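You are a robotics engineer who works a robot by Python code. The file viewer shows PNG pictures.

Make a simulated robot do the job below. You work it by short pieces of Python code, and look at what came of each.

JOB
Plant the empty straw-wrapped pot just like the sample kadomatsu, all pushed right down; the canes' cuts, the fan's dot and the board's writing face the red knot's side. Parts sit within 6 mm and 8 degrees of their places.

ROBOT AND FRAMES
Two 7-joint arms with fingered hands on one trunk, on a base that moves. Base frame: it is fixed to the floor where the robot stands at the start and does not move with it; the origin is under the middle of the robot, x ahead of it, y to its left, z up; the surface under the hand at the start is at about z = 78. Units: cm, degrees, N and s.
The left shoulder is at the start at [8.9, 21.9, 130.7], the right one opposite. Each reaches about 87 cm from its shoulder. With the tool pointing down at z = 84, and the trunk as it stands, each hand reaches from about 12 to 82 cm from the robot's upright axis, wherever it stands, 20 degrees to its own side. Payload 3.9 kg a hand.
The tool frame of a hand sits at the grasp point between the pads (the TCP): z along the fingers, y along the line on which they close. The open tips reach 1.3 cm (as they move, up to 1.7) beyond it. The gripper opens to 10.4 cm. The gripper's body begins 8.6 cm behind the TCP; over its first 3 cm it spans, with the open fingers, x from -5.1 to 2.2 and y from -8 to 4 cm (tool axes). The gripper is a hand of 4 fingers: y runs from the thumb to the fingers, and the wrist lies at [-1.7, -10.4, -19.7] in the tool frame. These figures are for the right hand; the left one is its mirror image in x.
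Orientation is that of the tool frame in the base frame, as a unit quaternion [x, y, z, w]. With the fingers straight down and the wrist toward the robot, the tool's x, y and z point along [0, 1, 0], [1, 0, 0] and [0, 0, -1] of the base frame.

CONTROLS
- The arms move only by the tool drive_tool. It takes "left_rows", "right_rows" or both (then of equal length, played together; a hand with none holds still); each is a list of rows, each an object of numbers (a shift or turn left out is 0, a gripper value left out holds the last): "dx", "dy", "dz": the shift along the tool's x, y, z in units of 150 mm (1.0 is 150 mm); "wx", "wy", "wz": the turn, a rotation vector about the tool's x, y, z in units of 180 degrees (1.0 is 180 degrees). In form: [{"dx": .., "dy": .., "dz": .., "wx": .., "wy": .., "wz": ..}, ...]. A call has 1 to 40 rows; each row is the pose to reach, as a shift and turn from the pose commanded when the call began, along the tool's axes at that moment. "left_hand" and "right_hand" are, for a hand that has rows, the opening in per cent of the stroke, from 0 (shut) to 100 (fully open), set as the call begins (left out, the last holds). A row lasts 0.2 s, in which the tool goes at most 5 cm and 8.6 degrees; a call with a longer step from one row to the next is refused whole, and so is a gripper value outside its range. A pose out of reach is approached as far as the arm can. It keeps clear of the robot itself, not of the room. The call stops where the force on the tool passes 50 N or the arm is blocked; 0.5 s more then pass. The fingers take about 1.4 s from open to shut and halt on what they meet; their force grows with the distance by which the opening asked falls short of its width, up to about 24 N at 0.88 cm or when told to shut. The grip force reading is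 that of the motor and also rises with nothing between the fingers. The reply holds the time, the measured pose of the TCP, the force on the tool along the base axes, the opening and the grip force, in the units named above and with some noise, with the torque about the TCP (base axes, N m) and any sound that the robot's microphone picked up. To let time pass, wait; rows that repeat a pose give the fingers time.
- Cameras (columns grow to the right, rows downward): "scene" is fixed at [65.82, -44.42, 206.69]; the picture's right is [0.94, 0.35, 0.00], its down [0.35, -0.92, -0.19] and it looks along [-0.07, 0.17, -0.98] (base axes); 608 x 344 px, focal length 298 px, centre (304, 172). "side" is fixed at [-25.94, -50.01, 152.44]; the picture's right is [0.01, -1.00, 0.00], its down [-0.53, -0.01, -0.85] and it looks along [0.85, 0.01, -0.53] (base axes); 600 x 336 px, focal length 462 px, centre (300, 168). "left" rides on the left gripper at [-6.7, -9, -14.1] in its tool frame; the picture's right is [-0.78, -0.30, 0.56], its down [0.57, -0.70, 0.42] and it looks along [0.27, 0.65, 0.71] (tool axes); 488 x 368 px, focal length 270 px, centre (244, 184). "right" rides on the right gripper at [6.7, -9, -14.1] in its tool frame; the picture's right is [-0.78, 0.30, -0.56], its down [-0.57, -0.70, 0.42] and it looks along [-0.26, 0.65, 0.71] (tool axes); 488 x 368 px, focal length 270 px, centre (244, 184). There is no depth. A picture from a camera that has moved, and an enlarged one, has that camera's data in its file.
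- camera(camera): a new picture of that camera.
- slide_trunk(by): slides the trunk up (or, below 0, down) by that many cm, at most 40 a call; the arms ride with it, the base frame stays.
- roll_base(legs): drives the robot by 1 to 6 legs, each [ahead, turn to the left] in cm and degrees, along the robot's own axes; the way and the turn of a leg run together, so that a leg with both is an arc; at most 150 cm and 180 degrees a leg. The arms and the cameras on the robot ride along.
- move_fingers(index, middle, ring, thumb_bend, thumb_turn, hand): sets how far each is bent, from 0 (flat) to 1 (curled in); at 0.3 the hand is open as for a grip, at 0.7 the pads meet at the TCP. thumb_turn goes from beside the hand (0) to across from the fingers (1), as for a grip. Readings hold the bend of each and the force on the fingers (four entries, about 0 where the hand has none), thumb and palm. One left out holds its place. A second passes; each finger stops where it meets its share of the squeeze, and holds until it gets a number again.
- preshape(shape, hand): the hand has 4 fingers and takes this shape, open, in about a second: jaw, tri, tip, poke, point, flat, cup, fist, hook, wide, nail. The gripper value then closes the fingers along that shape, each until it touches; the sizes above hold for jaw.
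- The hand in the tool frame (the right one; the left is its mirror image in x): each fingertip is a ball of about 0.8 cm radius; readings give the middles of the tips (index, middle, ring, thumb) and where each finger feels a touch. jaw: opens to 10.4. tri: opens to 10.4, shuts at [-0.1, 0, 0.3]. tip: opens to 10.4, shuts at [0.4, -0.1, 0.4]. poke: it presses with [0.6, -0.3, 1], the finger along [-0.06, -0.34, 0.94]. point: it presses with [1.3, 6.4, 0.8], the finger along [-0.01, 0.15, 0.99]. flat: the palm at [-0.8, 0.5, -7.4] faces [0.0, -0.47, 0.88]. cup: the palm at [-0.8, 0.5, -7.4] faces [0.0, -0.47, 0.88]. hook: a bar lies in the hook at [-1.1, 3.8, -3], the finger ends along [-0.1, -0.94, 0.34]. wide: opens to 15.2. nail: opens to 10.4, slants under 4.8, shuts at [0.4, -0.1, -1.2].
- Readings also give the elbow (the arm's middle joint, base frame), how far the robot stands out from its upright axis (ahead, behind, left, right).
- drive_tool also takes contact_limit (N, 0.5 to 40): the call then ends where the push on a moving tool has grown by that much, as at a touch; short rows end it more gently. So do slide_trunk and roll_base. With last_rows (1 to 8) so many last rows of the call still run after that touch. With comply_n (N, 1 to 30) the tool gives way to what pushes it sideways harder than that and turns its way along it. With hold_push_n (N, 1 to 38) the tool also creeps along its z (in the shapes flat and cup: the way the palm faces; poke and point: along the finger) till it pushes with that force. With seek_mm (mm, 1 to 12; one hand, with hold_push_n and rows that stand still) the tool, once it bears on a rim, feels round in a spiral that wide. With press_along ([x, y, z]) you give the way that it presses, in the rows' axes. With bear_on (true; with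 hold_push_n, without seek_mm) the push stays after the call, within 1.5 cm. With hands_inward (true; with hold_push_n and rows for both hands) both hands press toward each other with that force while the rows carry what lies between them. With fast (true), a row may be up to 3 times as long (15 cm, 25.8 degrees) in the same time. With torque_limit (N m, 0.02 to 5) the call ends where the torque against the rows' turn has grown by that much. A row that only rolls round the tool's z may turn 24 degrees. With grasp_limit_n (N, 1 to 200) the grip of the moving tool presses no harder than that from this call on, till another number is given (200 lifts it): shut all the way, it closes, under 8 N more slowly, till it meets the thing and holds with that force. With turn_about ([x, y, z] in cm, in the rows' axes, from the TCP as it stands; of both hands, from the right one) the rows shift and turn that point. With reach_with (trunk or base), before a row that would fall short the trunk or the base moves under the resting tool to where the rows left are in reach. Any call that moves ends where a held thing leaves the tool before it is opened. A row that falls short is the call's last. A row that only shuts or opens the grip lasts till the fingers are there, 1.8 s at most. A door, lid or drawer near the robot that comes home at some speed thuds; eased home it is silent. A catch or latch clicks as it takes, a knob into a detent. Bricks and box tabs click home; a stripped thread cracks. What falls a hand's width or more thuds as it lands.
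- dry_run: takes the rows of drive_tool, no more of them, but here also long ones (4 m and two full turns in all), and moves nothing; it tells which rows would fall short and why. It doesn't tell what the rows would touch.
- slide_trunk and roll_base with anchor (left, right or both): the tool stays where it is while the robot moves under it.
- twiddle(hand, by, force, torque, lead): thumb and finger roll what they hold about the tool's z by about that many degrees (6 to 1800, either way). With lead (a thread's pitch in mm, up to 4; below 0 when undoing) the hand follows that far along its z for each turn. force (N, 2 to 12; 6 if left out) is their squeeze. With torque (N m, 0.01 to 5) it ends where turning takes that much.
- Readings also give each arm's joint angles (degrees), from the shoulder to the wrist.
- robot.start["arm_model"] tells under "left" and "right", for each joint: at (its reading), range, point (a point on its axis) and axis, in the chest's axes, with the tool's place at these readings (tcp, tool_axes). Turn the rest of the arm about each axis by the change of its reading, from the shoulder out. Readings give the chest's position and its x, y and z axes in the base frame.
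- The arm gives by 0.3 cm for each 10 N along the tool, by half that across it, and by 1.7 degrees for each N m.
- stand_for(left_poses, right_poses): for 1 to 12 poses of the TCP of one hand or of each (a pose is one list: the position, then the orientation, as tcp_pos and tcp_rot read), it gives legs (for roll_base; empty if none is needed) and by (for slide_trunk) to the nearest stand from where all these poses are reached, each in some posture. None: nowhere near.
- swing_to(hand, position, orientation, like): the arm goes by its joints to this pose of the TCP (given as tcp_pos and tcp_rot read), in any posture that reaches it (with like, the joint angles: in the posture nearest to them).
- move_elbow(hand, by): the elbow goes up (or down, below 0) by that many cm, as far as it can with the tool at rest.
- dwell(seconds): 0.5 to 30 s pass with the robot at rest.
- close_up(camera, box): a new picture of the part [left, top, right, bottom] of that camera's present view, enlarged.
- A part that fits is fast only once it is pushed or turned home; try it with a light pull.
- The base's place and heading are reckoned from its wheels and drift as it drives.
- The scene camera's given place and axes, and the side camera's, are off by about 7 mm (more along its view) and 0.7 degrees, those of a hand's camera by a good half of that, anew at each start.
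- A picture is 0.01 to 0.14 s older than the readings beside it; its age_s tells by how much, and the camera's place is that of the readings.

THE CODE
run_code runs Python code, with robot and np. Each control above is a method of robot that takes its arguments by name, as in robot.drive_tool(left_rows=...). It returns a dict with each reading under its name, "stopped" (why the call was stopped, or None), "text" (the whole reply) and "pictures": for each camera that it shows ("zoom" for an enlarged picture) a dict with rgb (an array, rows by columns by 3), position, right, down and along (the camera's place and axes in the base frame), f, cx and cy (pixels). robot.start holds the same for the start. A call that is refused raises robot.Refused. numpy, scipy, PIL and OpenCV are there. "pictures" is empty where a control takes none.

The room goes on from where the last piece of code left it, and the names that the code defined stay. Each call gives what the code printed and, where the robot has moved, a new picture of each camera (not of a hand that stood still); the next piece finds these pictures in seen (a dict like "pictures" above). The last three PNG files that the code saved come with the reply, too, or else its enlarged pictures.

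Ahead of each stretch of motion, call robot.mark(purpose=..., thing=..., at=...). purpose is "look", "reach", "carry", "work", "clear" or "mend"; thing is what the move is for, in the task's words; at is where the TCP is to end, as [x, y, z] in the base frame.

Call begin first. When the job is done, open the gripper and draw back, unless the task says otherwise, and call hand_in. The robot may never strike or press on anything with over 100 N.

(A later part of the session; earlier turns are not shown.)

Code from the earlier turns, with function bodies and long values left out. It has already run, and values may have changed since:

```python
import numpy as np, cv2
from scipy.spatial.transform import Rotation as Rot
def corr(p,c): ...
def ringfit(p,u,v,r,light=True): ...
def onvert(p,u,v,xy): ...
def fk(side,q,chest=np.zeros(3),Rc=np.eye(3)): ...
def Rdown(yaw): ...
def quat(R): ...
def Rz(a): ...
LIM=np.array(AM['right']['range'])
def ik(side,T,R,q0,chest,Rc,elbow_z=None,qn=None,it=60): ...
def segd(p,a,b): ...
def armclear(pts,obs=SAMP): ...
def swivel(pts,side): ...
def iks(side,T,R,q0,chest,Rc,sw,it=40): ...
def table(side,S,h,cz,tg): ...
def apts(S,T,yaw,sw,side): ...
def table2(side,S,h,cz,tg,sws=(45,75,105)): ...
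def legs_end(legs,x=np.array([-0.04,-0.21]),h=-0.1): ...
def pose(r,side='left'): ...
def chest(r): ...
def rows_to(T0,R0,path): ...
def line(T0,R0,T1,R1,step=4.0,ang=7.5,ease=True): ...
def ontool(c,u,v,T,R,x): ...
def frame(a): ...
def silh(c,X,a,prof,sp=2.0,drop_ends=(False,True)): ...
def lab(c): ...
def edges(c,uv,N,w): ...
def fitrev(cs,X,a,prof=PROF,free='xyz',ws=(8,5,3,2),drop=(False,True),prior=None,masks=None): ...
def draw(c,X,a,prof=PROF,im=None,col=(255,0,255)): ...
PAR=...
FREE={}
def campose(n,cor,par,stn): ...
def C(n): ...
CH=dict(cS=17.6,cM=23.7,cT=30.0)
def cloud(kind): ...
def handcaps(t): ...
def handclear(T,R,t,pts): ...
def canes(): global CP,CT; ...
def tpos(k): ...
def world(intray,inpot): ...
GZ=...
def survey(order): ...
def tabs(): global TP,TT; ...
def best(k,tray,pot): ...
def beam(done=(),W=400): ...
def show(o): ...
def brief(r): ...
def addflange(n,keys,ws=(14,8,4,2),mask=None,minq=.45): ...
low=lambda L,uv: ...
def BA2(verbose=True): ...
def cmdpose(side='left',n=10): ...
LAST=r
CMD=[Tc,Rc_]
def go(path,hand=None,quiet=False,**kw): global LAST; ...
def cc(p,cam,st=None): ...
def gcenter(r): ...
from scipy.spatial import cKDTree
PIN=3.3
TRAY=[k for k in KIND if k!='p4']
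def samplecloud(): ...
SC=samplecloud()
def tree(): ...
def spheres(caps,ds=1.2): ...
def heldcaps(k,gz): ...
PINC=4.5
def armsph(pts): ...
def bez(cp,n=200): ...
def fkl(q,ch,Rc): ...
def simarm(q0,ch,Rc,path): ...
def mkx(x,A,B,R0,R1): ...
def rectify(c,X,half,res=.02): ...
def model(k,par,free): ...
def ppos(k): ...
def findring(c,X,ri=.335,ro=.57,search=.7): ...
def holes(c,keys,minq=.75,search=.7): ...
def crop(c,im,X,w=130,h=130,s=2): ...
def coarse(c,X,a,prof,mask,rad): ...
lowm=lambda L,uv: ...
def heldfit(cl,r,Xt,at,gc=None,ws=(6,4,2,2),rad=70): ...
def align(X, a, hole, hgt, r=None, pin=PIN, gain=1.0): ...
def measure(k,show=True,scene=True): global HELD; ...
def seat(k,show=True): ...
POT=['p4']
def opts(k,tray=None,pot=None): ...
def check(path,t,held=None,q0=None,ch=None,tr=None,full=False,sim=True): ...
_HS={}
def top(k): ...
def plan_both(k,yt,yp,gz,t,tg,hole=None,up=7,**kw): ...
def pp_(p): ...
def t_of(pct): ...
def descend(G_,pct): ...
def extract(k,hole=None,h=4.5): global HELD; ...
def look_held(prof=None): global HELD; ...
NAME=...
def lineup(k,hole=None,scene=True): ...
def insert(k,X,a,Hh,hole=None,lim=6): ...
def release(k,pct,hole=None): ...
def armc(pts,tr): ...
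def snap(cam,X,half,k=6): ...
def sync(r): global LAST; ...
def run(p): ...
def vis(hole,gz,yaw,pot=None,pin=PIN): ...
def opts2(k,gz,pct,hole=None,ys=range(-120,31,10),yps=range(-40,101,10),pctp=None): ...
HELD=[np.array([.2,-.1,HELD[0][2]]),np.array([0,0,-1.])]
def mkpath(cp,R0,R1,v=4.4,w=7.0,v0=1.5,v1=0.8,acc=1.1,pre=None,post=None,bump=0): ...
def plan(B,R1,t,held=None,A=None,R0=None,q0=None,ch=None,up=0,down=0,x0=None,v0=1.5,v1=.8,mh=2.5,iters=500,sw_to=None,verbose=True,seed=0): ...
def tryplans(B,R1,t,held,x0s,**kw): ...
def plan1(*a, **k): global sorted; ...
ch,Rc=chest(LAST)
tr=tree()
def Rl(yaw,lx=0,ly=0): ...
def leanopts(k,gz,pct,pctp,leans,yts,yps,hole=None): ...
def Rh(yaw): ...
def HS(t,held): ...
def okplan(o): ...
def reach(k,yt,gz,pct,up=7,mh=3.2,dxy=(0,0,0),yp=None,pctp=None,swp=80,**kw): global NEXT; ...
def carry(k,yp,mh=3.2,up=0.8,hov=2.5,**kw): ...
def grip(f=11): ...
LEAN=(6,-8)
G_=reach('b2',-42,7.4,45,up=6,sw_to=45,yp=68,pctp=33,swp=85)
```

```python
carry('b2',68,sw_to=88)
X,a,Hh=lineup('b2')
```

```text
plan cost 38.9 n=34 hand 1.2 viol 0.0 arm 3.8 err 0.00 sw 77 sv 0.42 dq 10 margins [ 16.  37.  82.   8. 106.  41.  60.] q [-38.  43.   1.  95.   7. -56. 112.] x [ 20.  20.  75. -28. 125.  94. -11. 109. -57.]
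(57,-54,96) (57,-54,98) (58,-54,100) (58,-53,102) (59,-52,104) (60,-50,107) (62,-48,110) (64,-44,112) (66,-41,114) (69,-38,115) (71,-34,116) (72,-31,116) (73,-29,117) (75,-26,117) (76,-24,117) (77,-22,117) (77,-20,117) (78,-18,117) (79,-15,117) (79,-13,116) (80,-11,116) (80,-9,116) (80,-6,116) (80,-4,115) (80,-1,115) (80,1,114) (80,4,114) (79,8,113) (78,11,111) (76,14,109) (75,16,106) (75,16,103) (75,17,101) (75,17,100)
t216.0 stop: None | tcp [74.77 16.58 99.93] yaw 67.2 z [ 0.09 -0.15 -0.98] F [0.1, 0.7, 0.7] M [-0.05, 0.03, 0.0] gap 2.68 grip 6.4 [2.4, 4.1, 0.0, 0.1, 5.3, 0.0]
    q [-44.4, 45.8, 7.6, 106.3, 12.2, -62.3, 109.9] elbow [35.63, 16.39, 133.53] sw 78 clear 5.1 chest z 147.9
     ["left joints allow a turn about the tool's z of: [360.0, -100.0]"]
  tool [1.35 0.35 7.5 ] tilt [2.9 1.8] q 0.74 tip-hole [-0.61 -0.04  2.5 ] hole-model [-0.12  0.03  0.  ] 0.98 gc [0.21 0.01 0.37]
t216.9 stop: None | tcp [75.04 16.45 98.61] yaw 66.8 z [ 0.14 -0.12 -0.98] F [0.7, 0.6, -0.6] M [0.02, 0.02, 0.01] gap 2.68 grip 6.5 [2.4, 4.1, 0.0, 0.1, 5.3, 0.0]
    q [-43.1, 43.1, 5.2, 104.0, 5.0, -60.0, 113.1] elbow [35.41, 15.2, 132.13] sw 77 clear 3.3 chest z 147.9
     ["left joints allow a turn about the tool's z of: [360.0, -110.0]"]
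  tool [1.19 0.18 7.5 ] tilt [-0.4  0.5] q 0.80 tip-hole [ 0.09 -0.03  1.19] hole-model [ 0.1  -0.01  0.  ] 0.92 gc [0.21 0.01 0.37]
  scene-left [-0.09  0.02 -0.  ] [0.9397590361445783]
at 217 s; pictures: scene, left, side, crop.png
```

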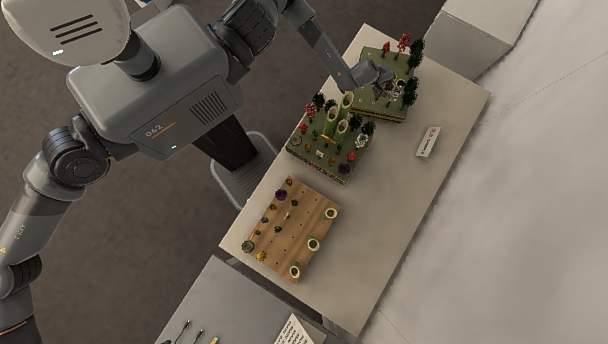

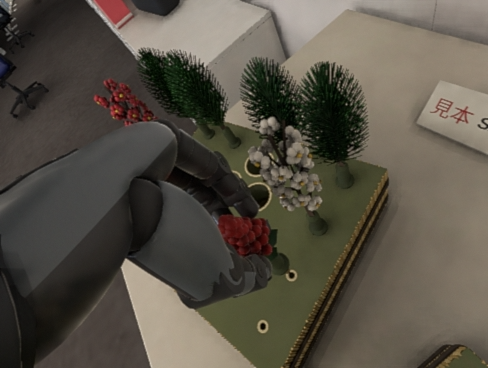

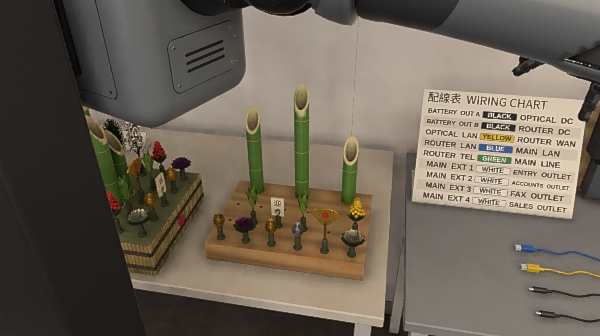

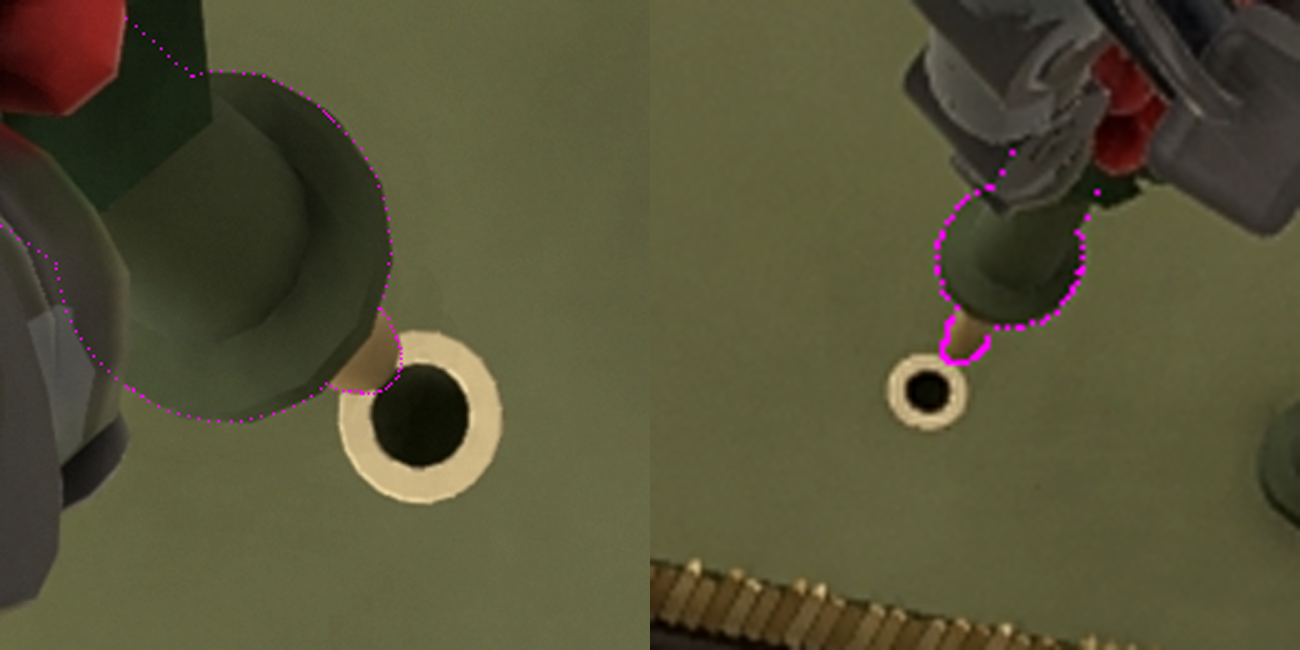

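```python
o=check([(CMD[0]-[0,0,z],CMD[1]) for z in(0,1.5,3,4.7)],2.6); print(o['hand'].round(1),o['arm'].round(1))
assert o['arm'].min()>1.2 and o['hand'].min()>.3
h=insert('b2',X,a,Hh,lim=5)
if h<.3: release('b2',40)
```

```text
[1.1 1.1 1.1 1.1] [2.9 2.8 2.8 2.8]
    cmd [74.91 16.29 94.01] 0.1
t219.9 stop: stopped in row 11 (left hand): the force on the tool changed by as much as was asked; the commanded pose now lies on the row's line, as far along as the tool got | tcp [75.02 16.32 94.04] yaw 66.8 z [ 0.14 -0.12 -0.98] F [-0.7, -0.2, 2.4] M [-0.01, 0.0, -0.01] gap 2.61 grip 8.4 [3.6, 4.9, 0.0, 0.0, 7.5, 0.1]
    q [-38.2, 40.7, 0.9, 95.1, 1.1, -55.2, 115.0] elbow [36.32, 13.94, 130.29] sw 75 clear 2.7 chest z 147.9
     ["left joints allow a turn about the tool's z of: [360.0, -140.0]", "stopped in row 11 (left hand): the force on the tool changed by as much as was asked; the commanded pose now lies on the row's line, as far along as the tool got"]
  flange height by arm -0.08
t221.2 stop: None | tcp [74.99 16.38 93.94] yaw 66.9 z [ 0.14 -0.12 -0.98] F [0.1, -0.4, -0.2] M [0.05, 0.03, -0.02] gap 4.15 grip 0.0 [0.1, 0.1, 0.0, 0.0, 0.1, 0.0]
    q [-38.2, 40.6, 0.8, 94.9, 1.0, -55.0, 115.1] elbow [36.45, 13.75, 130.18] sw 75 clear 2.7 chest z 147.9
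     ["left joints allow a turn about the tool's z of: [360.0, -140.0]"]
  seat b2 height 0.00 q 0.82 xy-fit [ 0.03 -0.02]
at 221 s; pictures: scene, left, side, seat.png
```

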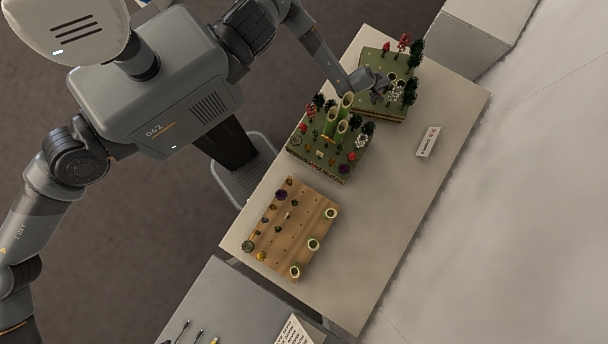

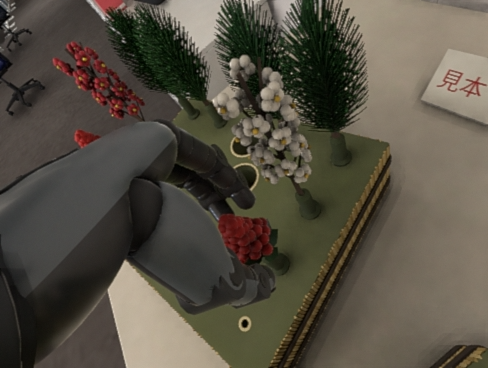

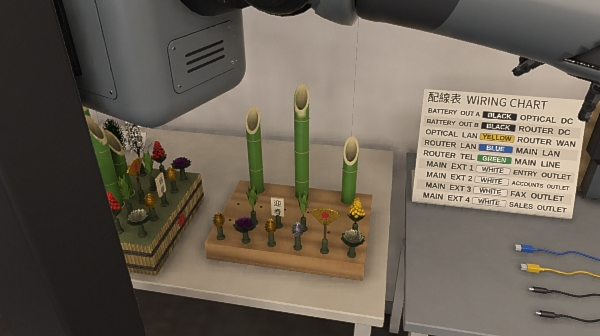

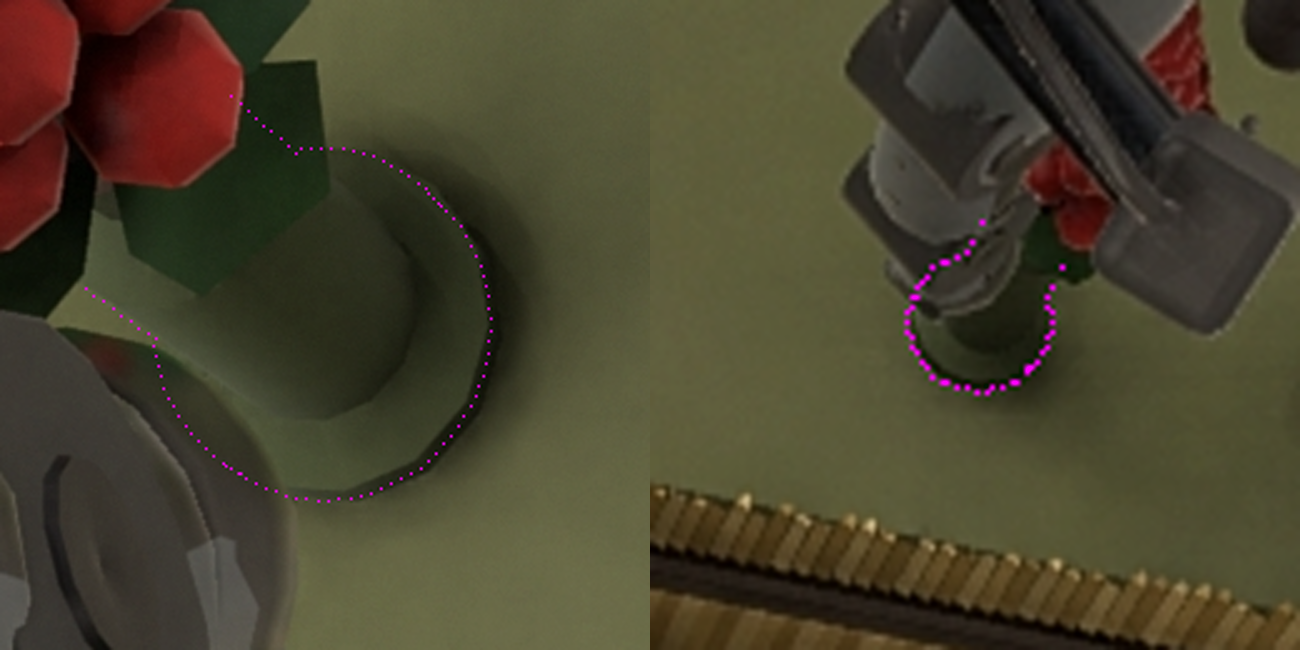

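```python
LEAN=(0,0); YP=np.arange(-40,71,10); GZ['cone']=(5.3,2.75); GZ['sasa']=(8.3,2.9); tabs()
c_,o=beam(done=tuple(POT),W=400); print(c_,o); show(o)
for k,gz,pct in [('g1',5.3,38),('l1',8.5,42),('l2',8.5,42),('board',7.2,25),('fan',10.3,25)]: opts2(k,gz,pct,yps=range(-40,71,10))
```

```text
1.7148756823163538 ('p4', 'wp', 'p3', 'p1', 'b1', 'rp', 'p2', 'b2', 'g1', 'l1', 'pc', 'g2', 'board', 'l2', 'fan', 'cS', 'cM', 'cT', 'wc')
p4 [  1.4 -50.    9.   10. ]
wp [  1.3 -20.    1.   70. ]
p3 [  0.5 -60.    2.6  10. ]
p1 [ 1.4 10.   9.  10. ]
b1 [  2.2 -30.    4.   10. ]
rp [  0.4 -50.    1.   70. ]
p2 [  1.3  10.    1.  -30. ]
b2 [  1.7 -40.    0.5  70. ]
g1 [  2.4 -10.    2.3 -20. ]
l1 [  2. -40.   2. -30.]
pc [  2.6 -30.    1.1  70. ]
g2 [ 1.8 10.   2.1 10. ]
board [  3.1 -10.    1.7   0. ]
l2 [  3.3 -50.    2.2  40. ]
fan [  4.8 -10.    2.6   0. ]
cS [ 5.  10.   0.8 30. ]
cM [ 6.5 10.   2.7 30. ]
cT [ 9.  10.   1.8 30. ]
wc [   1.3 -110.     0.7   70. ]
g1 tray -120:-0.3 -110:-0.2 -100:-0.0 -90:-0.0 -80:-0.2 -70:-0.0 -60:0.1 -50:0.5 -40:0.9 -30:1.4 -20:1.9 -10:2.4 0:2.8 10:2.3 20:1.8 30:1.4
g1 pot  -40:2.6/v6.5 -30:2.5/v6.7 -20:2.2/v6.9 -10:1.8/v7.2 0:1.5/v7.5 10:1.5/v7.7 20:1.6/v7.7 30:1.3/v7.7 40:1.1/v7.5 50:1.2/v7.2 60:1.6/v6.9 70:1.8/v6.7
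l1 tray -120:0.2 -110:0.2 -100:0.6 -90:0.5 -80:0.5 -70:0.6 -60:1.0 -50:1.4 -40:2.0 -30:2.4 -20:2.3 -10:2.2 0:2.3 10:2.4 20:2.6 30:2.4
l1 pot  -40:1.5/v3.5 -30:2.0/v3.6 -20:1.6/v3.7 -10:1.2/v3.7 0:0.9/v3.8 10:0.9/v3.8 20:1.1/v3.9 30:0.6/v4.0 40:0.4/v4.3 50:0.5/v4.3 60:0.6/v4.3 70:0.1/v4.3
l2 tray -120:1.0 -110:0.7 -100:0.7 -90:0.7 -80:0.9 -70:1.3 -60:1.8 -50:2.3 -40:2.8 -30:2.5 -20:2.4 -10:2.3 0:2.3 10:2.3 20:1.9 30:1.4
l2 pot  -40:0.5/v3.7 -30:0.9/v3.7 -20:1.5/v3.6 -10:1.5/v3.4 0:1.6/v3.0 10:1.9/v2.6 20:2.3/v2.2 30:2.8/v1.8 40:2.5/v1.4 50:2.0/v1.0 60:1.6/v0.7 70:1.1/v0.8
board tray -120:-0.2 -110:-0.2 -100:0.2 -90:0.5 -80:0.5 -70:0.5 -60:0.7 -50:1.1 -40:1.5 -30:1.1 -20:0.9 -10:0.8 0:0.7 10:0.5 20:-0.0 30:-0.2
board pot  -40:7.1/v9.0 -30:7.2/v9.0 -20:7.2/v9.0 -10:7.4/v9.0 0:6.9/v9.0 10:6.6/v9.0 20:6.4/v9.0 30:6.4/v9.0 40:6.6/v8.9 50:6.5/v8.5 60:6.4/v7.8 70:6.5/v7.3
fan tray -120:3.7 -110:3.7 -100:3.7 -90:3.7 -80:3.8 -70:3.8 -60:3.9 -50:4.0 -40:4.1 -30:4.0 -20:3.9 -10:3.9 0:3.7 10:3.5 20:3.5 30:3.7
fan pot  -40:5.7/v8.9 -30:5.7/v9.0 -20:5.7/v9.0 -10:5.7/v8.8 0:5.8/v8.4 10:5.6/v8.0 20:5.5/v7.6 30:5.5/v7.1 40:5.7/v6.7 50:5.5/v6.3 60:5.5/v6.1 70:5.6/v5.3
at 221 s; pictures: none, as the robot has not moved
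```

```python
def potopts(k,gz,pctp,leans,yps,pot):
    wp_=np.vstack([world([],pot),SC]); tr=cKDTree(wp_); wp_=wp_[np.linalg.norm(wp_[:,:2]-ppos(k)[:2],axis=1)<25]
    for lx,ly in leans:
        out=[]
        for y in yps:
            hc=min(handclear(ppos(k)+[0,0,gz+h],Rl(y,lx,ly),t_of(pctp),wp_) for h in(0,2,5))
            if hc<.3: out.append('%d:%.1f'%(y,hc)); continue
            q,e,pts=iks('left',ppos(k)+[0,0,gz],Rl(y,lx,ly),[-30,50,20,90,40,-40,20] if y>-20 else [-30,50,20,60,120,-60,-100],ch,Rc,70)
            mg=np.minimum(q-LIM[:,0],LIM[:,1]-q)
            out.append('%d:%.1f/a%.0f/%s'%(y,hc,armc(pts,tr),'F' if e>.3 else 'm%d'%mg.min()))
        print(k,(lx,ly),' '.join(out))
potopts('pc',5.2,57,[(0,0),(0,10),(10,0),(0,-10)],range(-140,91,10),POT)
potopts('wc',5.2,57,[(0,0),(0,-10)],range(-40,141,10),POT)
potopts('wc',5.2,57,[(0,0),(0,-10)],range(-40,141,10),POT+['g1','l1'])
```

```text
pc (0, 0) -140:0.1 -130:0.7/a5/m20 -120:1.4/a6/m23 -110:1.0/a7/m26 -100:0.6/a8/m30 -90:0.4/a10/m34 -80:0.3 -70:0.2 -60:-0.1 -50:-0.5 -40:-0.8 -30:-0.6 -20:-0.8 -10:-0.8 0:-0.9 10:-0.8 20:-0.9 30:-0.8 40:-0.8 50:-0.3 60:0.4/a0/m25 70:-0.8 80:-1.4 90:-1.1
pc (0, 10) -140:0.1 -130:0.8/a7/m22 -120:1.4/a8/m26 -110:1.5/a10/m30 -100:1.2/a11/m35 -90:1.1/a12/m35 -80:1.0/a13/m33 -70:0.9/a14/m30 -60:0.7/a15/m27 -50:0.2 -40:-0.1 -30:-0.2 -20:-0.8 -10:-0.8 0:-0.8 10:-0.9 20:-1.3 30:-1.8 40:-0.8 50:-0.6 60:-1.4 70:-1.2 80:-0.1 90:1.4/a-1/m27
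pc (10, 0) -140:0.1 -130:0.7/a7/m28 -120:1.4/a7/m30 -110:1.5/a8/m33 -100:1.0/a9/m37 -90:0.6/a9/m37 -80:0.4/a10/m35 -70:0.2 -60:-0.1 -50:-0.6 -40:-0.9 -30:-0.9 -20:-0.8 -10:-0.8 0:-0.9 10:-0.9 20:-0.9 30:-0.9 40:-0.8 50:-0.4 60:0.3 70:1.0/a2/m27 80:1.7/a2/m28 90:2.1/a2/m30
pc (0, -10) -140:-0.4 -130:-0.4 -120:-0.0 -110:0.6/a5/m21 -100:0.1 -90:-0.2 -80:-0.4 -70:-0.5 -60:-0.7 -50:-0.9 -40:-0.9 -30:-0.7 -20:-0.9 -10:-0.9 0:-0.9 10:-0.8 20:-0.6 30:-0.8 40:-0.6 50:-0.2 60:0.5/a3/m21 70:1.1/a1/m23 80:-0.5 90:-2.0
wc (0, 0) -40:-0.8 -30:-0.6 -20:-0.8 -10:-0.8 0:-0.9 10:-0.8 20:-0.9 30:-0.8 40:-0.6 50:-0.3 60:0.4/a16/m27 70:1.0/a16/m28 80:1.7/a15/m29 90:2.4/a14/m31 100:3.0/a13/m33 110:3.3/a12/m36 120:2.7/a11/m39 130:2.1/a10/m38 140:1.4/a8/m36
wc (0, -10) -40:-0.9 -30:-0.7 -20:-0.9 -10:-0.9 0:-0.9 10:-0.8 20:-0.6 30:-0.8 40:-0.6 50:-0.2 60:0.5/a17/m26 70:1.1/a17/m26 80:1.8/a16/m27 90:2.4/a16/m28 100:3.1/a15/m30 110:3.3/a14/m32 120:2.7/a13/m34 130:2.1/a11/m33 140:1.5/a10/m26
wc (0, 0) -40:-0.8 -30:-0.6 -20:-0.8 -10:-0.8 0:-0.9 10:-0.8 20:-0.9 30:-0.8 40:-0.6 50:-0.3 60:0.4/a15/m27 70:0.7/a14/m28 80:0.2 90:-0.3 100:-0.5 110:-0.3 120:0.1 130:0.7/a10/m38 140:0.9/a8/m36
wc (0, -10) -40:-0.9 -30:-0.7 -20:-0.9 -10:-0.9 0:-0.9 10:-0.8 20:-0.6 30:-0.8 40:-0.6 50:-0.2 60:0.5/a15/m26 70:0.7/a15/m26 80:0.1 90:-0.3 100:-0.5 110:-0.3 120:0.1 130:0.6/a11/m33 140:1.2/a10/m26
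at 221 s; pictures: none, as the robot has not moved
```

```python
SP_=dict(board=(7.3,25,25),fan=(10.3,25,25),wc=(5.2,60,57),pc=(5.2,60,57),g1=(5.4,38,36),g2=(5.4,38,36),l1=(8.5,42,40),l2=(8.5,42,40))
def evalorder(o):
    tray=list(TRAY);pot=list(POT)
    for k in o:
        tray.remove(k); gz,pc_,pp=SP_[k]; wt=world(tray,[]); wp_=world([],pot)
        yt=[-9.5] if k in('fan','board') else range(-110,21,10); yp=[10.4] if k in('fan','board') else {'pc':range(-125,-84,10),'wc':range(60,111,10)}.get(k,range(-40,61,10))
        a=[(round(min(handclear(tpos(k)+[0,0,gz+h],Rdown(y),t_of(pc_),wt) for h in(0,2,5)),1),y) for y in yt]
        b=[(round(min(handclear(ppos(k)+[0,0,gz+h],Rdown(y),t_of(pp),wp_) for h in(0,2,5)),1),y,round(vis(k,gz,y,pot),1)) for y in yp]
        f=lambda L:' '.join('/'.join('%g'%v for v in x) for x in sorted(L,reverse=True)[:3])
        print('%-5s tray %s | pot %s'%(k,f(a),f(b))); pot.append(k)
evalorder(['board','fan','wc','g1','l1','pc','g2','l2']); print()
evalorder(['fan','wc','g1','l1','pc','g2','board','l2']); print()
evalorder(['g1','l1','pc','g2','board','l2','fan','wc'])
```

```text
board tray 0.9/-9.5 | pot 6.6/10.4/9
fan   tray 3.9/-9.5 | pot 2.8/10.4/2.7
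wc    tray 1.2/-100 1.2/-110 1/-90 | pot 3.3/110/2.1 3/100/2.6 2.4/90/3.1
g1    tray 2.8/0 2.4/-10 2.3/10 | pot 1.5/0/3.5 1.4/20/2.6 1.4/10/3.1
l1    tray 4.6/-90 4.2/-100 4.1/-80 | pot 1.2/-10/2 1.1/20/1.5 0.9/10/1.8
pc    tray 4.3/0 4/-10 3.6/10 | pot 1.2/-115/3.7 1.1/-125/3.6 0.8/-105/3.7
g2    tray 3.4/10 3.4/0 3/-10 | pot 0.7/-20/3 0.6/-10/2.8 0.3/0/2.5
l2    tray 5.1/-90 4.7/-100 4.6/-80 | pot 0.9/-30/1.8 0.7/-20/1.8 0.5/-40/1.9

fan   tray 3.9/-9.5 | pot 5.6/10.4/8
wc    tray 1.2/-100 1.2/-110 1/-90 | pot 3.3/110/2.1 3/100/2.6 2.4/90/3.1
g1    tray 2.8/0 2.4/-10 2.3/10 | pot 1.5/0/3.5 1.4/20/4.4 1.4/10/3.8
l1    tray 2.6/20 2.4/10 2.4/-30 | pot 1.2/-10/2 1.1/20/1.5 0.9/10/1.8
pc    tray 3.6/10 3.4/0 3/20 | pot 1.2/-115/3.7 1.1/-125/3.6 0.8/-105/3.7
g2    tray 1.7/20 1.7/10 1.2/0 | pot 1.2/0/2.5 1.1/50/1 1.1/40/1.1
board tray 3.1/-9.5 | pot 0.3/10.4/3.2
l2    tray 5.1/-90 4.7/-100 4.6/-80 | pot 0.9/-30/1.8 0.7/-20/1.8 0.5/-40/1.9

g1    tray 2.8/0 2.4/-10 2.3/10 | pot 2.6/-40/6.5 2.5/-30/6.7 2.2/-20/6.9
l1    tray 2.6/20 2.4/10 2.4/-30 | pot 2/-30/1.8 1.6/-20/1.8 1.6/-40/1.9
pc    tray 3.6/10 3.4/0 3/20 | pot 1.2/-115/3.7 1.1/-125/3.6 0.8/-105/3.7
g2    tray 1.7/20 1.7/10 1.2/0 | pot 2.4/20/1.7 2/30/1.3 2/10/2.1
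board tray 3.1/-9.5 | pot 1.7/10.4/3.2
l2    tray 4.6/-80 4.5/-90 4.1/-70 | pot 2.2/40/1.4 2.1/50/1 1.9/30/1.8
fan   tray 4.7/-9.5 | pot 2.5/10.4/2.7
wc    tray 1.2/-100 1.2/-110 1/-90 | pot 0.7/70/1.5 0.4/60/1.4 0.2/80/1.7
at 221 s; pictures: none, as the robot has not moved
```

```python
def evalorder(o):
    tray=list(TRAY);pot=list(POT)
    for k in o:
        k,h_=(k.split('>')*2)[:2]
        tray.remove(k); gz,pc_,pp=SP_[k]; wt=world(tray,[]); wp_=world([],pot)
        yt=[-9.5] if k in('fan','board') else range(-110,21,10); yp=[10.4] if k in('fan','board') else {'pc':range(-125,-84,5),'wc':range(60,141,5)}.get(k,range(-40,61,10))
        a=[(round(min(handclear(tpos(k)+[0,0,gz+h],Rdown(y),t_of(pc_),wt) for h in(0,2,5)),1),y) for y in yt]
        b=[(round(min(handclear(ppos(h_)+[0,0,gz+h],Rdown(y),t_of(pp),wp_) for h in(0,2,5)),1),y,round(vis(h_,gz,y,pot),1)) for y in yp]
        f=lambda L:' '.join('/'.join('%g'%v for v in x) for x in sorted(L,reverse=True)[:3])
        print('%-5s tray %s | pot %s'%(k+'>'+h_,f(a),f(b))); pot.append(h_)
evalorder(['g1>g2','l1','pc','board','l2','fan','wc','g2>g1']); print()
evalorder(['l1','g1>g2','pc','board','l2','fan','wc','g2>g1']); print()
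evalorder(['l1','pc','g2','board','l2','fan','wc','g1'])
```

```text
g1>g2 tray 2.8/0 2.4/-10 2.3/10 | pot 4.9/60/4.4 4.4/50/4.9 3.9/40/5.4
l1>l1 tray 2.6/20 2.4/10 2.4/-30 | pot 2/-30/3.6 1.6/-20/3.7 1.6/-40/3.5
pc>pc tray 3.6/10 3.4/0 3/20 | pot 1.4/-120/1.4 1.1/-125/1.5 1/-115/1.4
board>board tray 2.5/-9.5 | pot 1.7/10.4/3.2
l2>l2 tray 4.6/-80 4.5/-90 4.1/-70 | pot 2.2/40/1.4 2.1/50/1 1.9/30/1.8
fan>fan tray 4.7/-9.5 | pot 2.5/10.4/2.7
wc>wc tray 1.2/-100 1.2/-110 1/-90 | pot 2.7/100/1.9 2.7/95/2.1 2.4/105/1.7
g2>g1 tray 3.9/0 3.5/-10 3.4/10 | pot -0.1/50/0.7 -0.2/60/0.2 -0.3/20/2.6

l1>l1 tray 2.6/20 2.4/10 2.4/-30 | pot 2/-30/3.6 1.6/-20/3.7 1.6/-40/3.5
g1>g2 tray 2.8/0 2.4/-10 2.3/10 | pot 4.9/60/4.4 4.4/50/4.9 3.9/40/5.4
pc>pc tray 3.6/10 3.4/0 3/20 | pot 1.4/-120/1.4 1.1/-125/1.5 1/-115/1.4
board>board tray 2.5/-9.5 | pot 1.7/10.4/3.2
l2>l2 tray 4.6/-80 4.5/-90 4.1/-70 | pot 2.2/40/1.4 2.1/50/1 1.9/30/1.8
fan>fan tray 4.7/-9.5 | pot 2.5/10.4/2.7
wc>wc tray 1.2/-100 1.2/-110 1/-90 | pot 2.7/100/1.9 2.7/95/2.1 2.4/105/1.7
g2>g1 tray 3.9/0 3.5/-10 3.4/10 | pot -0.1/50/0.7 -0.2/60/0.2 -0.3/20/2.6

l1>l1 tray 2.6/20 2.4/10 2.4/-30 | pot 2/-30/3.6 1.6/-20/3.7 1.6/-40/3.5
pc>pc tray 2.1/-30 2/-20 1.9/-10 | pot 1.4/-120/3.6 1.2/-115/3.7 1.1/-125/3.6
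g2>g2 tray 1.7/20 1.7/10 1.2/0 | pot 2.4/20/1.7 2/30/1.3 2/10/2.1
board>board tray 3.1/-9.5 | pot 1.7/10.4/3.2
l2>l2 tray 4.6/-80 4.5/-90 4.1/-70 | pot 2.2/40/1.4 2.1/50/1 1.9/30/1.8
fan>fan tray 4.7/-9.5 | pot 2.5/10.4/2.7
wc>wc tray 1.2/-100 1.2/-110 1/-90 | pot 2.7/100/1.9 2.7/95/2.1 2.4/105/1.7
g1>g1 tray 13.7/20 13.6/10 13.5/0 | pot -0.1/50/0.7 -0.2/60/0.2 -0.3/20/2.6
at 221 s; pictures: none, as the robot has not moved
```

```python
evalorder(['g1>g2','l1>l2','pc','board','fan','wc','g2>g1','l2>l1']); print()
evalorder(['l1>l2','pc','g1>g2','board','fan','wc','g2>g1','l2>l1']); print()
evalorder(['g1>g2','pc','l1>l2','board','fan','wc','g2>g1','l2>l1'])
```

```text
g1>g2 tray 2.8/0 2.4/-10 2.3/10 | pot 4.9/60/4.4 4.4/50/4.9 3.9/40/5.4
l1>l2 tray 2.6/20 2.4/10 2.4/-30 | pot 2.2/40/1.4 2.1/50/1 1.9/30/1.8
pc>pc tray 3.6/10 3.4/0 3/20 | pot 1/-115/1.4 0.9/-120/1.4 0.9/-125/1.5
board>board tray 2.5/-9.5 | pot 2.7/10.4/3.2
fan>fan tray 3.9/-9.5 | pot 2.8/10.4/2.7
wc>wc tray 1.2/-100 1.2/-110 1/-90 | pot 3.3/110/2.1 3.3/105/2.4 3/115/1.9
g2>g1 tray 3.4/10 3.4/0 3/-10 | pot 1.5/0/3.5 1.4/20/2.6 1.4/10/3.1
l2>l1 tray 5.1/-90 4.7/-100 4.6/-80 | pot 1.2/-10/2 1.1/20/1.5 0.9/10/1.8

l1>l2 tray 2.6/20 2.4/10 2.4/-30 | pot 2.8/30/1.8 2.5/40/1.4 2.3/20/2.2
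pc>pc tray 2.1/-30 2/-20 1.9/-10 | pot 1/-110/3.7 1/-115/3.7 0.9/-120/3.6
g1>g2 tray 9.1/0 9/10 8.6/-10 | pot 0.3/60/0.8 -0.1/50/1 -0.3/20/1.7
board>board tray 2.5/-9.5 | pot 2.7/10.4/3.2
fan>fan tray 3.9/-9.5 | pot 2.8/10.4/2.7
wc>wc tray 1.2/-100 1.2/-110 1/-90 | pot 3.3/110/2.1 3.3/105/2.4 3/115/1.9
g2>g1 tray 3.4/10 3.4/0 3/-10 | pot 1.5/0/3.5 1.4/20/2.6 1.4/10/3.1
l2>l1 tray 5.1/-90 4.7/-100 4.6/-80 | pot 1.2/-10/2 1.1/20/1.5 0.9/10/1.8

g1>g2 tray 2.8/0 2.4/-10 2.3/10 | pot 4.9/60/4.4 4.4/50/4.9 3.9/40/5.4
pc>pc tray 0/20 -0.1/0 -0.1/-50 | pot 1.4/-120/1.4 1.1/-125/1.5 1/-115/1.4
l1>l2 tray 3.9/0 3.6/-10 3.4/10 | pot 2.2/40/1.4 2.1/50/1 1.9/30/1.8
board>board tray 2.5/-9.5 | pot 2.7/10.4/3.2
fan>fan tray 3.9/-9.5 | pot 2.8/10.4/2.7
wc>wc tray 1.2/-100 1.2/-110 1/-90 | pot 3.3/110/2.1 3.3/105/2.4 3/115/1.9
g2>g1 tray 3.4/10 3.4/0 3/-10 | pot 1.5/0/3.5 1.4/20/2.6 1.4/10/3.1
l2>l1 tray 5.1/-90 4.7/-100 4.6/-80 | pot 1.2/-10/2 1.1/20/1.5 0.9/10/1.8
at 221 s; pictures: none, as the robot has not moved
```

```python
ALIAS={'g1':'g2','g2':'g1','l1':'l2','l2':'l1'}
def tpos(k): return CT[k] if k in CH else model('t_'+ALIAS.get(k,k),PAR,FREE)
print(tpos('g2'))
LEAN=(0,0)
G_=reach('g2',-15,5.4,40,up=5,sw_to=42,yp=20,pctp=26,swp=80)
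descend(G_,40); grip(10); extract('g2')
```

```text
[ 54.88 -29.44  82.85]
plan cost 30.4 n=20 hand 0.6 viol 0.0 arm 2.8 err 0.00 sw 25 sv 0.43 dq 8 margins [ 17.  61.  75.   9. 128.  31.  57.] q [ -6.  38. -72.  99. -36. -65. 106.] x [ 10.  -1.  76.   7. 115.  85. -40. 114.   0.]
(75,16,96) (75,16,99) (75,16,103) (75,13,107) (76,9,109) (76,5,110) (76,1,111) (76,-4,111) (76,-8,111) (75,-12,110) (74,-16,109) (72,-20,108) (70,-23,106) (68,-26,104) (65,-28,102) (61,-30,99) (59,-30,97) (57,-30,95) (55,-30,94) (55,-29,93)
plan cost 31.8 n=24 hand 2.5 viol 0.0 arm 8.7 err 0.00 sw 73 sv 0.31 dq 9 margins [  8.  48.  75.   8. 129.  12.  68.] q [-46.  25.  16.  93.  14. -25.  40.] x [ 21.   2. 101. -23. 108.  83.   5. 143.  26.]
(55,-29,90) (55,-29,93) (55,-29,97) (57,-29,101) (60,-28,104) (63,-27,107) (67,-26,109) (70,-24,111) (73,-21,113) (76,-18,115) (78,-15,117) (80,-11,118) (80,-7,119) (80,-2,119) (79,2,118) (78,6,117) (76,9,115) (74,13,112) (73,15,109) (71,17,106) (70,19,103) (69,20,101) (69,21,99) (68,21,98)
t225.8 stop: None | tcp [ 54.8  -29.55  92.96] yaw -14.8 z [-0.   -0.01 -1.  ] F [0.3, 0.0, -0.2] M [-0.01, -0.04, -0.02] gap 4.21 grip 0.1 [0.0, 0.0, 0.0, 0.0, 0.0, 0.0]
    q [-8.8, 40.6, -69.7, 109.4, -34.3, -70.0, 100.3] elbow [45.9, 7.35, 124.48] sw 24 clear 10.5 chest z 147.9
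     ["left joints allow a turn about the tool's z of: [310.0, -100.0]"]
t228.3 stop: None | tcp [ 54.7  -29.37  88.19] yaw -14.8 z [-0.   -0.01 -1.  ] F [-0.6, -0.5, 0.1] M [0.03, -0.02, 0.0] gap 4.21 grip 0.0 [0.0, 0.0, 0.0, 0.0, 0.0, 0.0]
    q [-7.2, 37.4, -71.1, 98.9, -36.1, -64.7, 105.5] elbow [46.12, 5.75, 123.12] sw 24 clear 8.5 chest z 147.8
     ["left joints allow a turn about the tool's z of: [360.0, -100.0]"]
t230.6 stop: None | tcp [ 54.74 -29.4   88.22] yaw -14.8 z [-0.   -0.01 -1.  ] F [-0.5, -0.1, -0.8] M [0.02, -0.01, 0.04] gap 2.01 grip 9.9 [4.2, 3.8, 0.0, 0.0, 8.1, 0.0]
    q [-7.2, 37.4, -71.0, 99.0, -36.1, -64.8, 105.4] elbow [46.12, 5.75, 123.12] sw 24 clear 8.5 chest z 147.8
     ["left joints allow a turn about the tool's z of: [360.0, -100.0]"]
  tips [[-0.83, 1.7, 0.33], [1.1, 1.51, 0.43], [2.98, -0.58, -6.26], [-0.02, -1.93, 0.25]] touch [[-0.48, 1.21, 0.43], [0.69, 1.22, 0.48], None, [0.09, -1.36, 0.26]] (array([-0.03, -0.03,  0.34]), np.float64(1.9041411929841314))
  held0 [0.03 0.14 5.37]
t232.8 stop: None | tcp [ 54.72 -29.39  92.77] yaw -14.8 z [-0.   -0.01 -1.  ] F [-0.5, -0.6, -0.6] M [0.0, -0.01, 0.0] gap 2.01 grip 10.0 [4.3, 3.8, 0.0, 0.0, 8.1, 0.0]
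    q [-9.1, 40.4, -69.4, 109.1, -34.5, -69.6, 100.3] elbow [45.97, 7.23, 124.34] sw 23 clear 10.5 chest z 147.8
     ["left joints allow a turn about the tool's z of: [320.0, -100.0]"]
  left-cam tool [ 0.15 -0.01  5.37] [ 0.01  0.02 -1.  ] 0.72 | fixed [-0.14 -0.01  5.19] [-0.01 -0.   -1.  ] [0.39 0.96] gc [-0.03 -0.03  0.34]
at 233 s; pictures: scene, left, side, held.png
```

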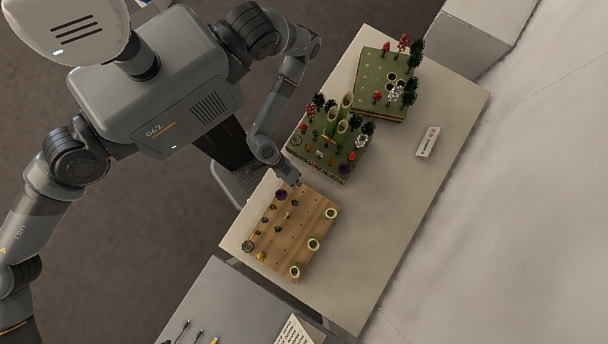

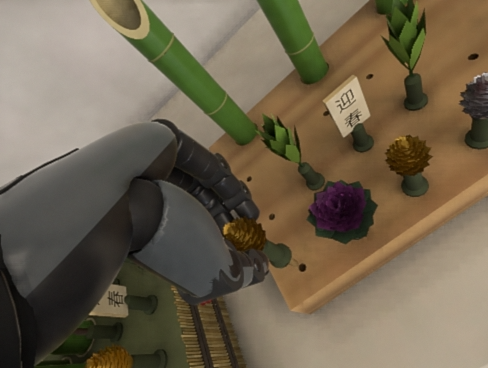

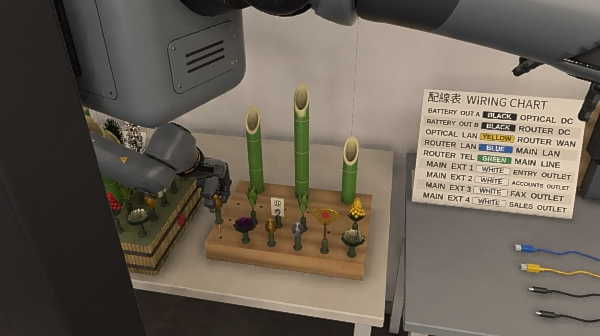

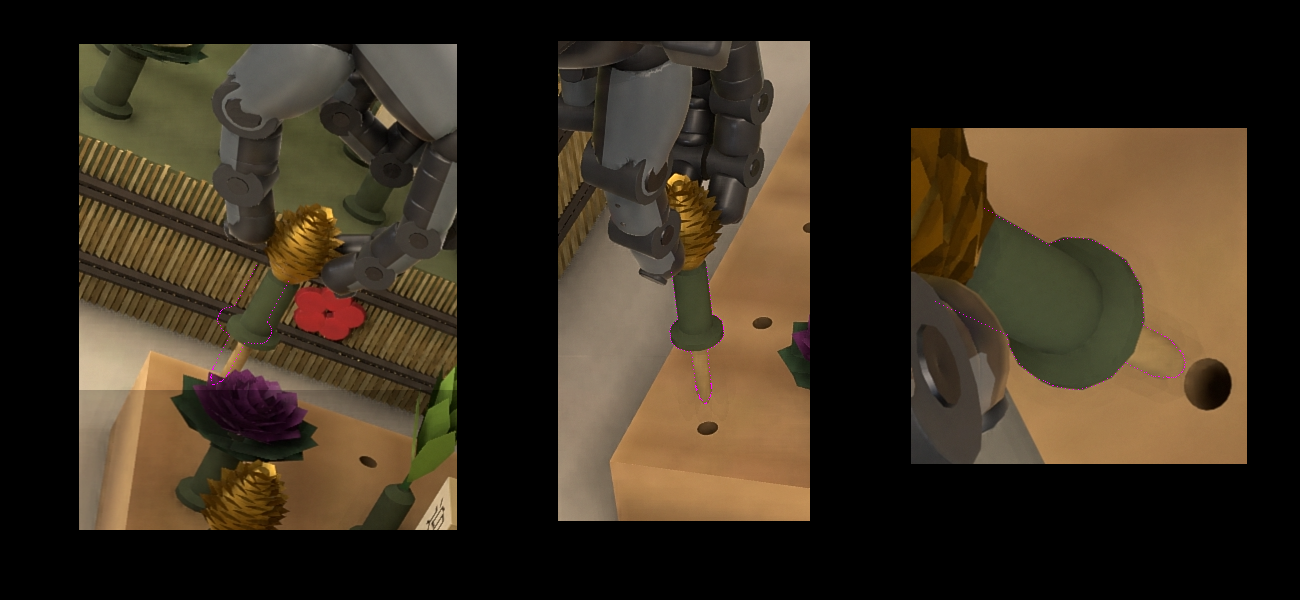

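```python
carry('g2',20,sw_to=85)
X,a,Hh=lineup('g2')
h=insert('g2',X,a,Hh,lim=5)
if h<.3: release('g2',42)
```

```text
plan cost 31.0 n=23 hand 2.8 viol 0.0 arm 8.7 err 0.00 sw 73 sv 0.31 dq 9 margins [  9.  47.  78.   8. 130.  17.  73.] q [-46.  24.  16.  93.  14. -26.  39.] x [ 16.  -2.  99. -24. 110.  85.  10. 143.  23.]
(55,-29,95) (56,-29,97) (58,-29,100) (61,-28,103) (64,-27,106) (68,-25,108) (71,-23,110) (74,-20,112) (76,-17,114) (78,-14,116) (80,-10,118) (81,-6,119) (81,-1,119) (80,3,118) (79,7,117) (77,11,115) (75,14,112) (73,16,109) (71,18,106) (70,19,103) (69,20,101) (69,20,99) (68,21,98)
t237.8 stop: None | tcp [68.36 20.61 97.65] yaw 20.0 z [-0. -0. -1.] F [0.1, -0.4, -0.3] M [0.03, 0.01, -0.05] gap 2.02 grip 9.9 [4.5, 5.0, 0.1, 0.0, 8.5, 0.0]
    q [-51.3, 24.4, 21.5, 104.7, 20.1, -33.4, 35.4] elbow [26.26, 11.14, 130.7] sw 72 clear 12.6 chest z 147.9
     ["left joints allow a turn about the tool's z of: [330.0, -200.0]"]
  tool [0.26 0.04 5.37] tilt [ 0.6 -1.3] q 0.77 tip-hole [-0.07  0.14  2.45] hole-model [-0.04  0.1   0.  ] 0.97 gc [ 0.04 -0.02  0.34]
t238.7 stop: None | tcp [68.53 20.69 96.39] yaw 20.0 z [ 0.01 -0.02 -1.  ] F [0.0, -0.8, -0.4] M [0.0, 0.0, 0.0] gap 2.02 grip 9.8 [4.6, 4.9, 0.1, 0.1, 8.3, 0.0]
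    q [-50.2, 24.4, 20.8, 101.9, 21.2, -30.7, 34.6] elbow [27.12, 11.15, 130.33] sw 73 clear 13.0 chest z 147.9
     ["left joints allow a turn about the tool's z of: [320.0, -200.0]"]
  tool [0.14 0.01 5.37] tilt [0.1 0.2] q 0.76 tip-hole [ 0.08 -0.03  1.19] hole-model [0.1  0.03 0.  ] 0.96 gc [ 0.04 -0.02  0.34]
  scene-left [-0.06 -0.04 -0.  ] [0.8647058823529412]
    cmd [68.35 20.66 91.74] 0.09
t241.7 stop: stopped in row 11 (left hand): the force on the tool changed by as much as was asked; the commanded pose now lies on the row's line, as far along as the tool got | tcp [68.46 20.74 91.9 ] yaw 20.0 z [ 0.01 -0.02 -1.  ] F [-0.6, -0.6, 1.0] M [0.04, 0.0, 0.02] gap 2.01 grip 9.9 [5.1, 5.1, 0.0, 0.0, 8.3, 0.1]
    q [-45.0, 22.5, 19.0, 92.9, 19.2, -25.9, 32.8] elbow [28.73, 9.67, 128.11] sw 70 clear 12.0 chest z 147.9
     ["left joints allow a turn about the tool's z of: [320.0, -190.0]", "stopped in row 11 (left hand): the force on the tool changed by as much as was asked; the commanded pose now lies on the row's line, as far along as the tool got"]
  flange height by arm 0.00
t243.1 stop: None | tcp [68.38 20.72 91.9 ] yaw 20.0 z [ 0.01 -0.02 -1.  ] F [0.0, -0.3, -0.6] M [-0.01, 0.01, 0.0] gap 4.36 grip 0.0 [0.1, 0.0, 0.1, 0.0, 0.1, 0.0]
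    q [-45.0, 22.5, 19.0, 92.8, 19.2, -25.8, 32.7] elbow [28.73, 9.67, 128.11] sw 70 clear 12.0 chest z 147.9
     ["left joints allow a turn about the tool's z of: [320.0, -190.0]"]
  seat g2 height -0.01 q 0.80 xy-fit [ 0.01 -0.  ]
at 243 s; pictures: scene, left, side, crop.png, seat.png
```

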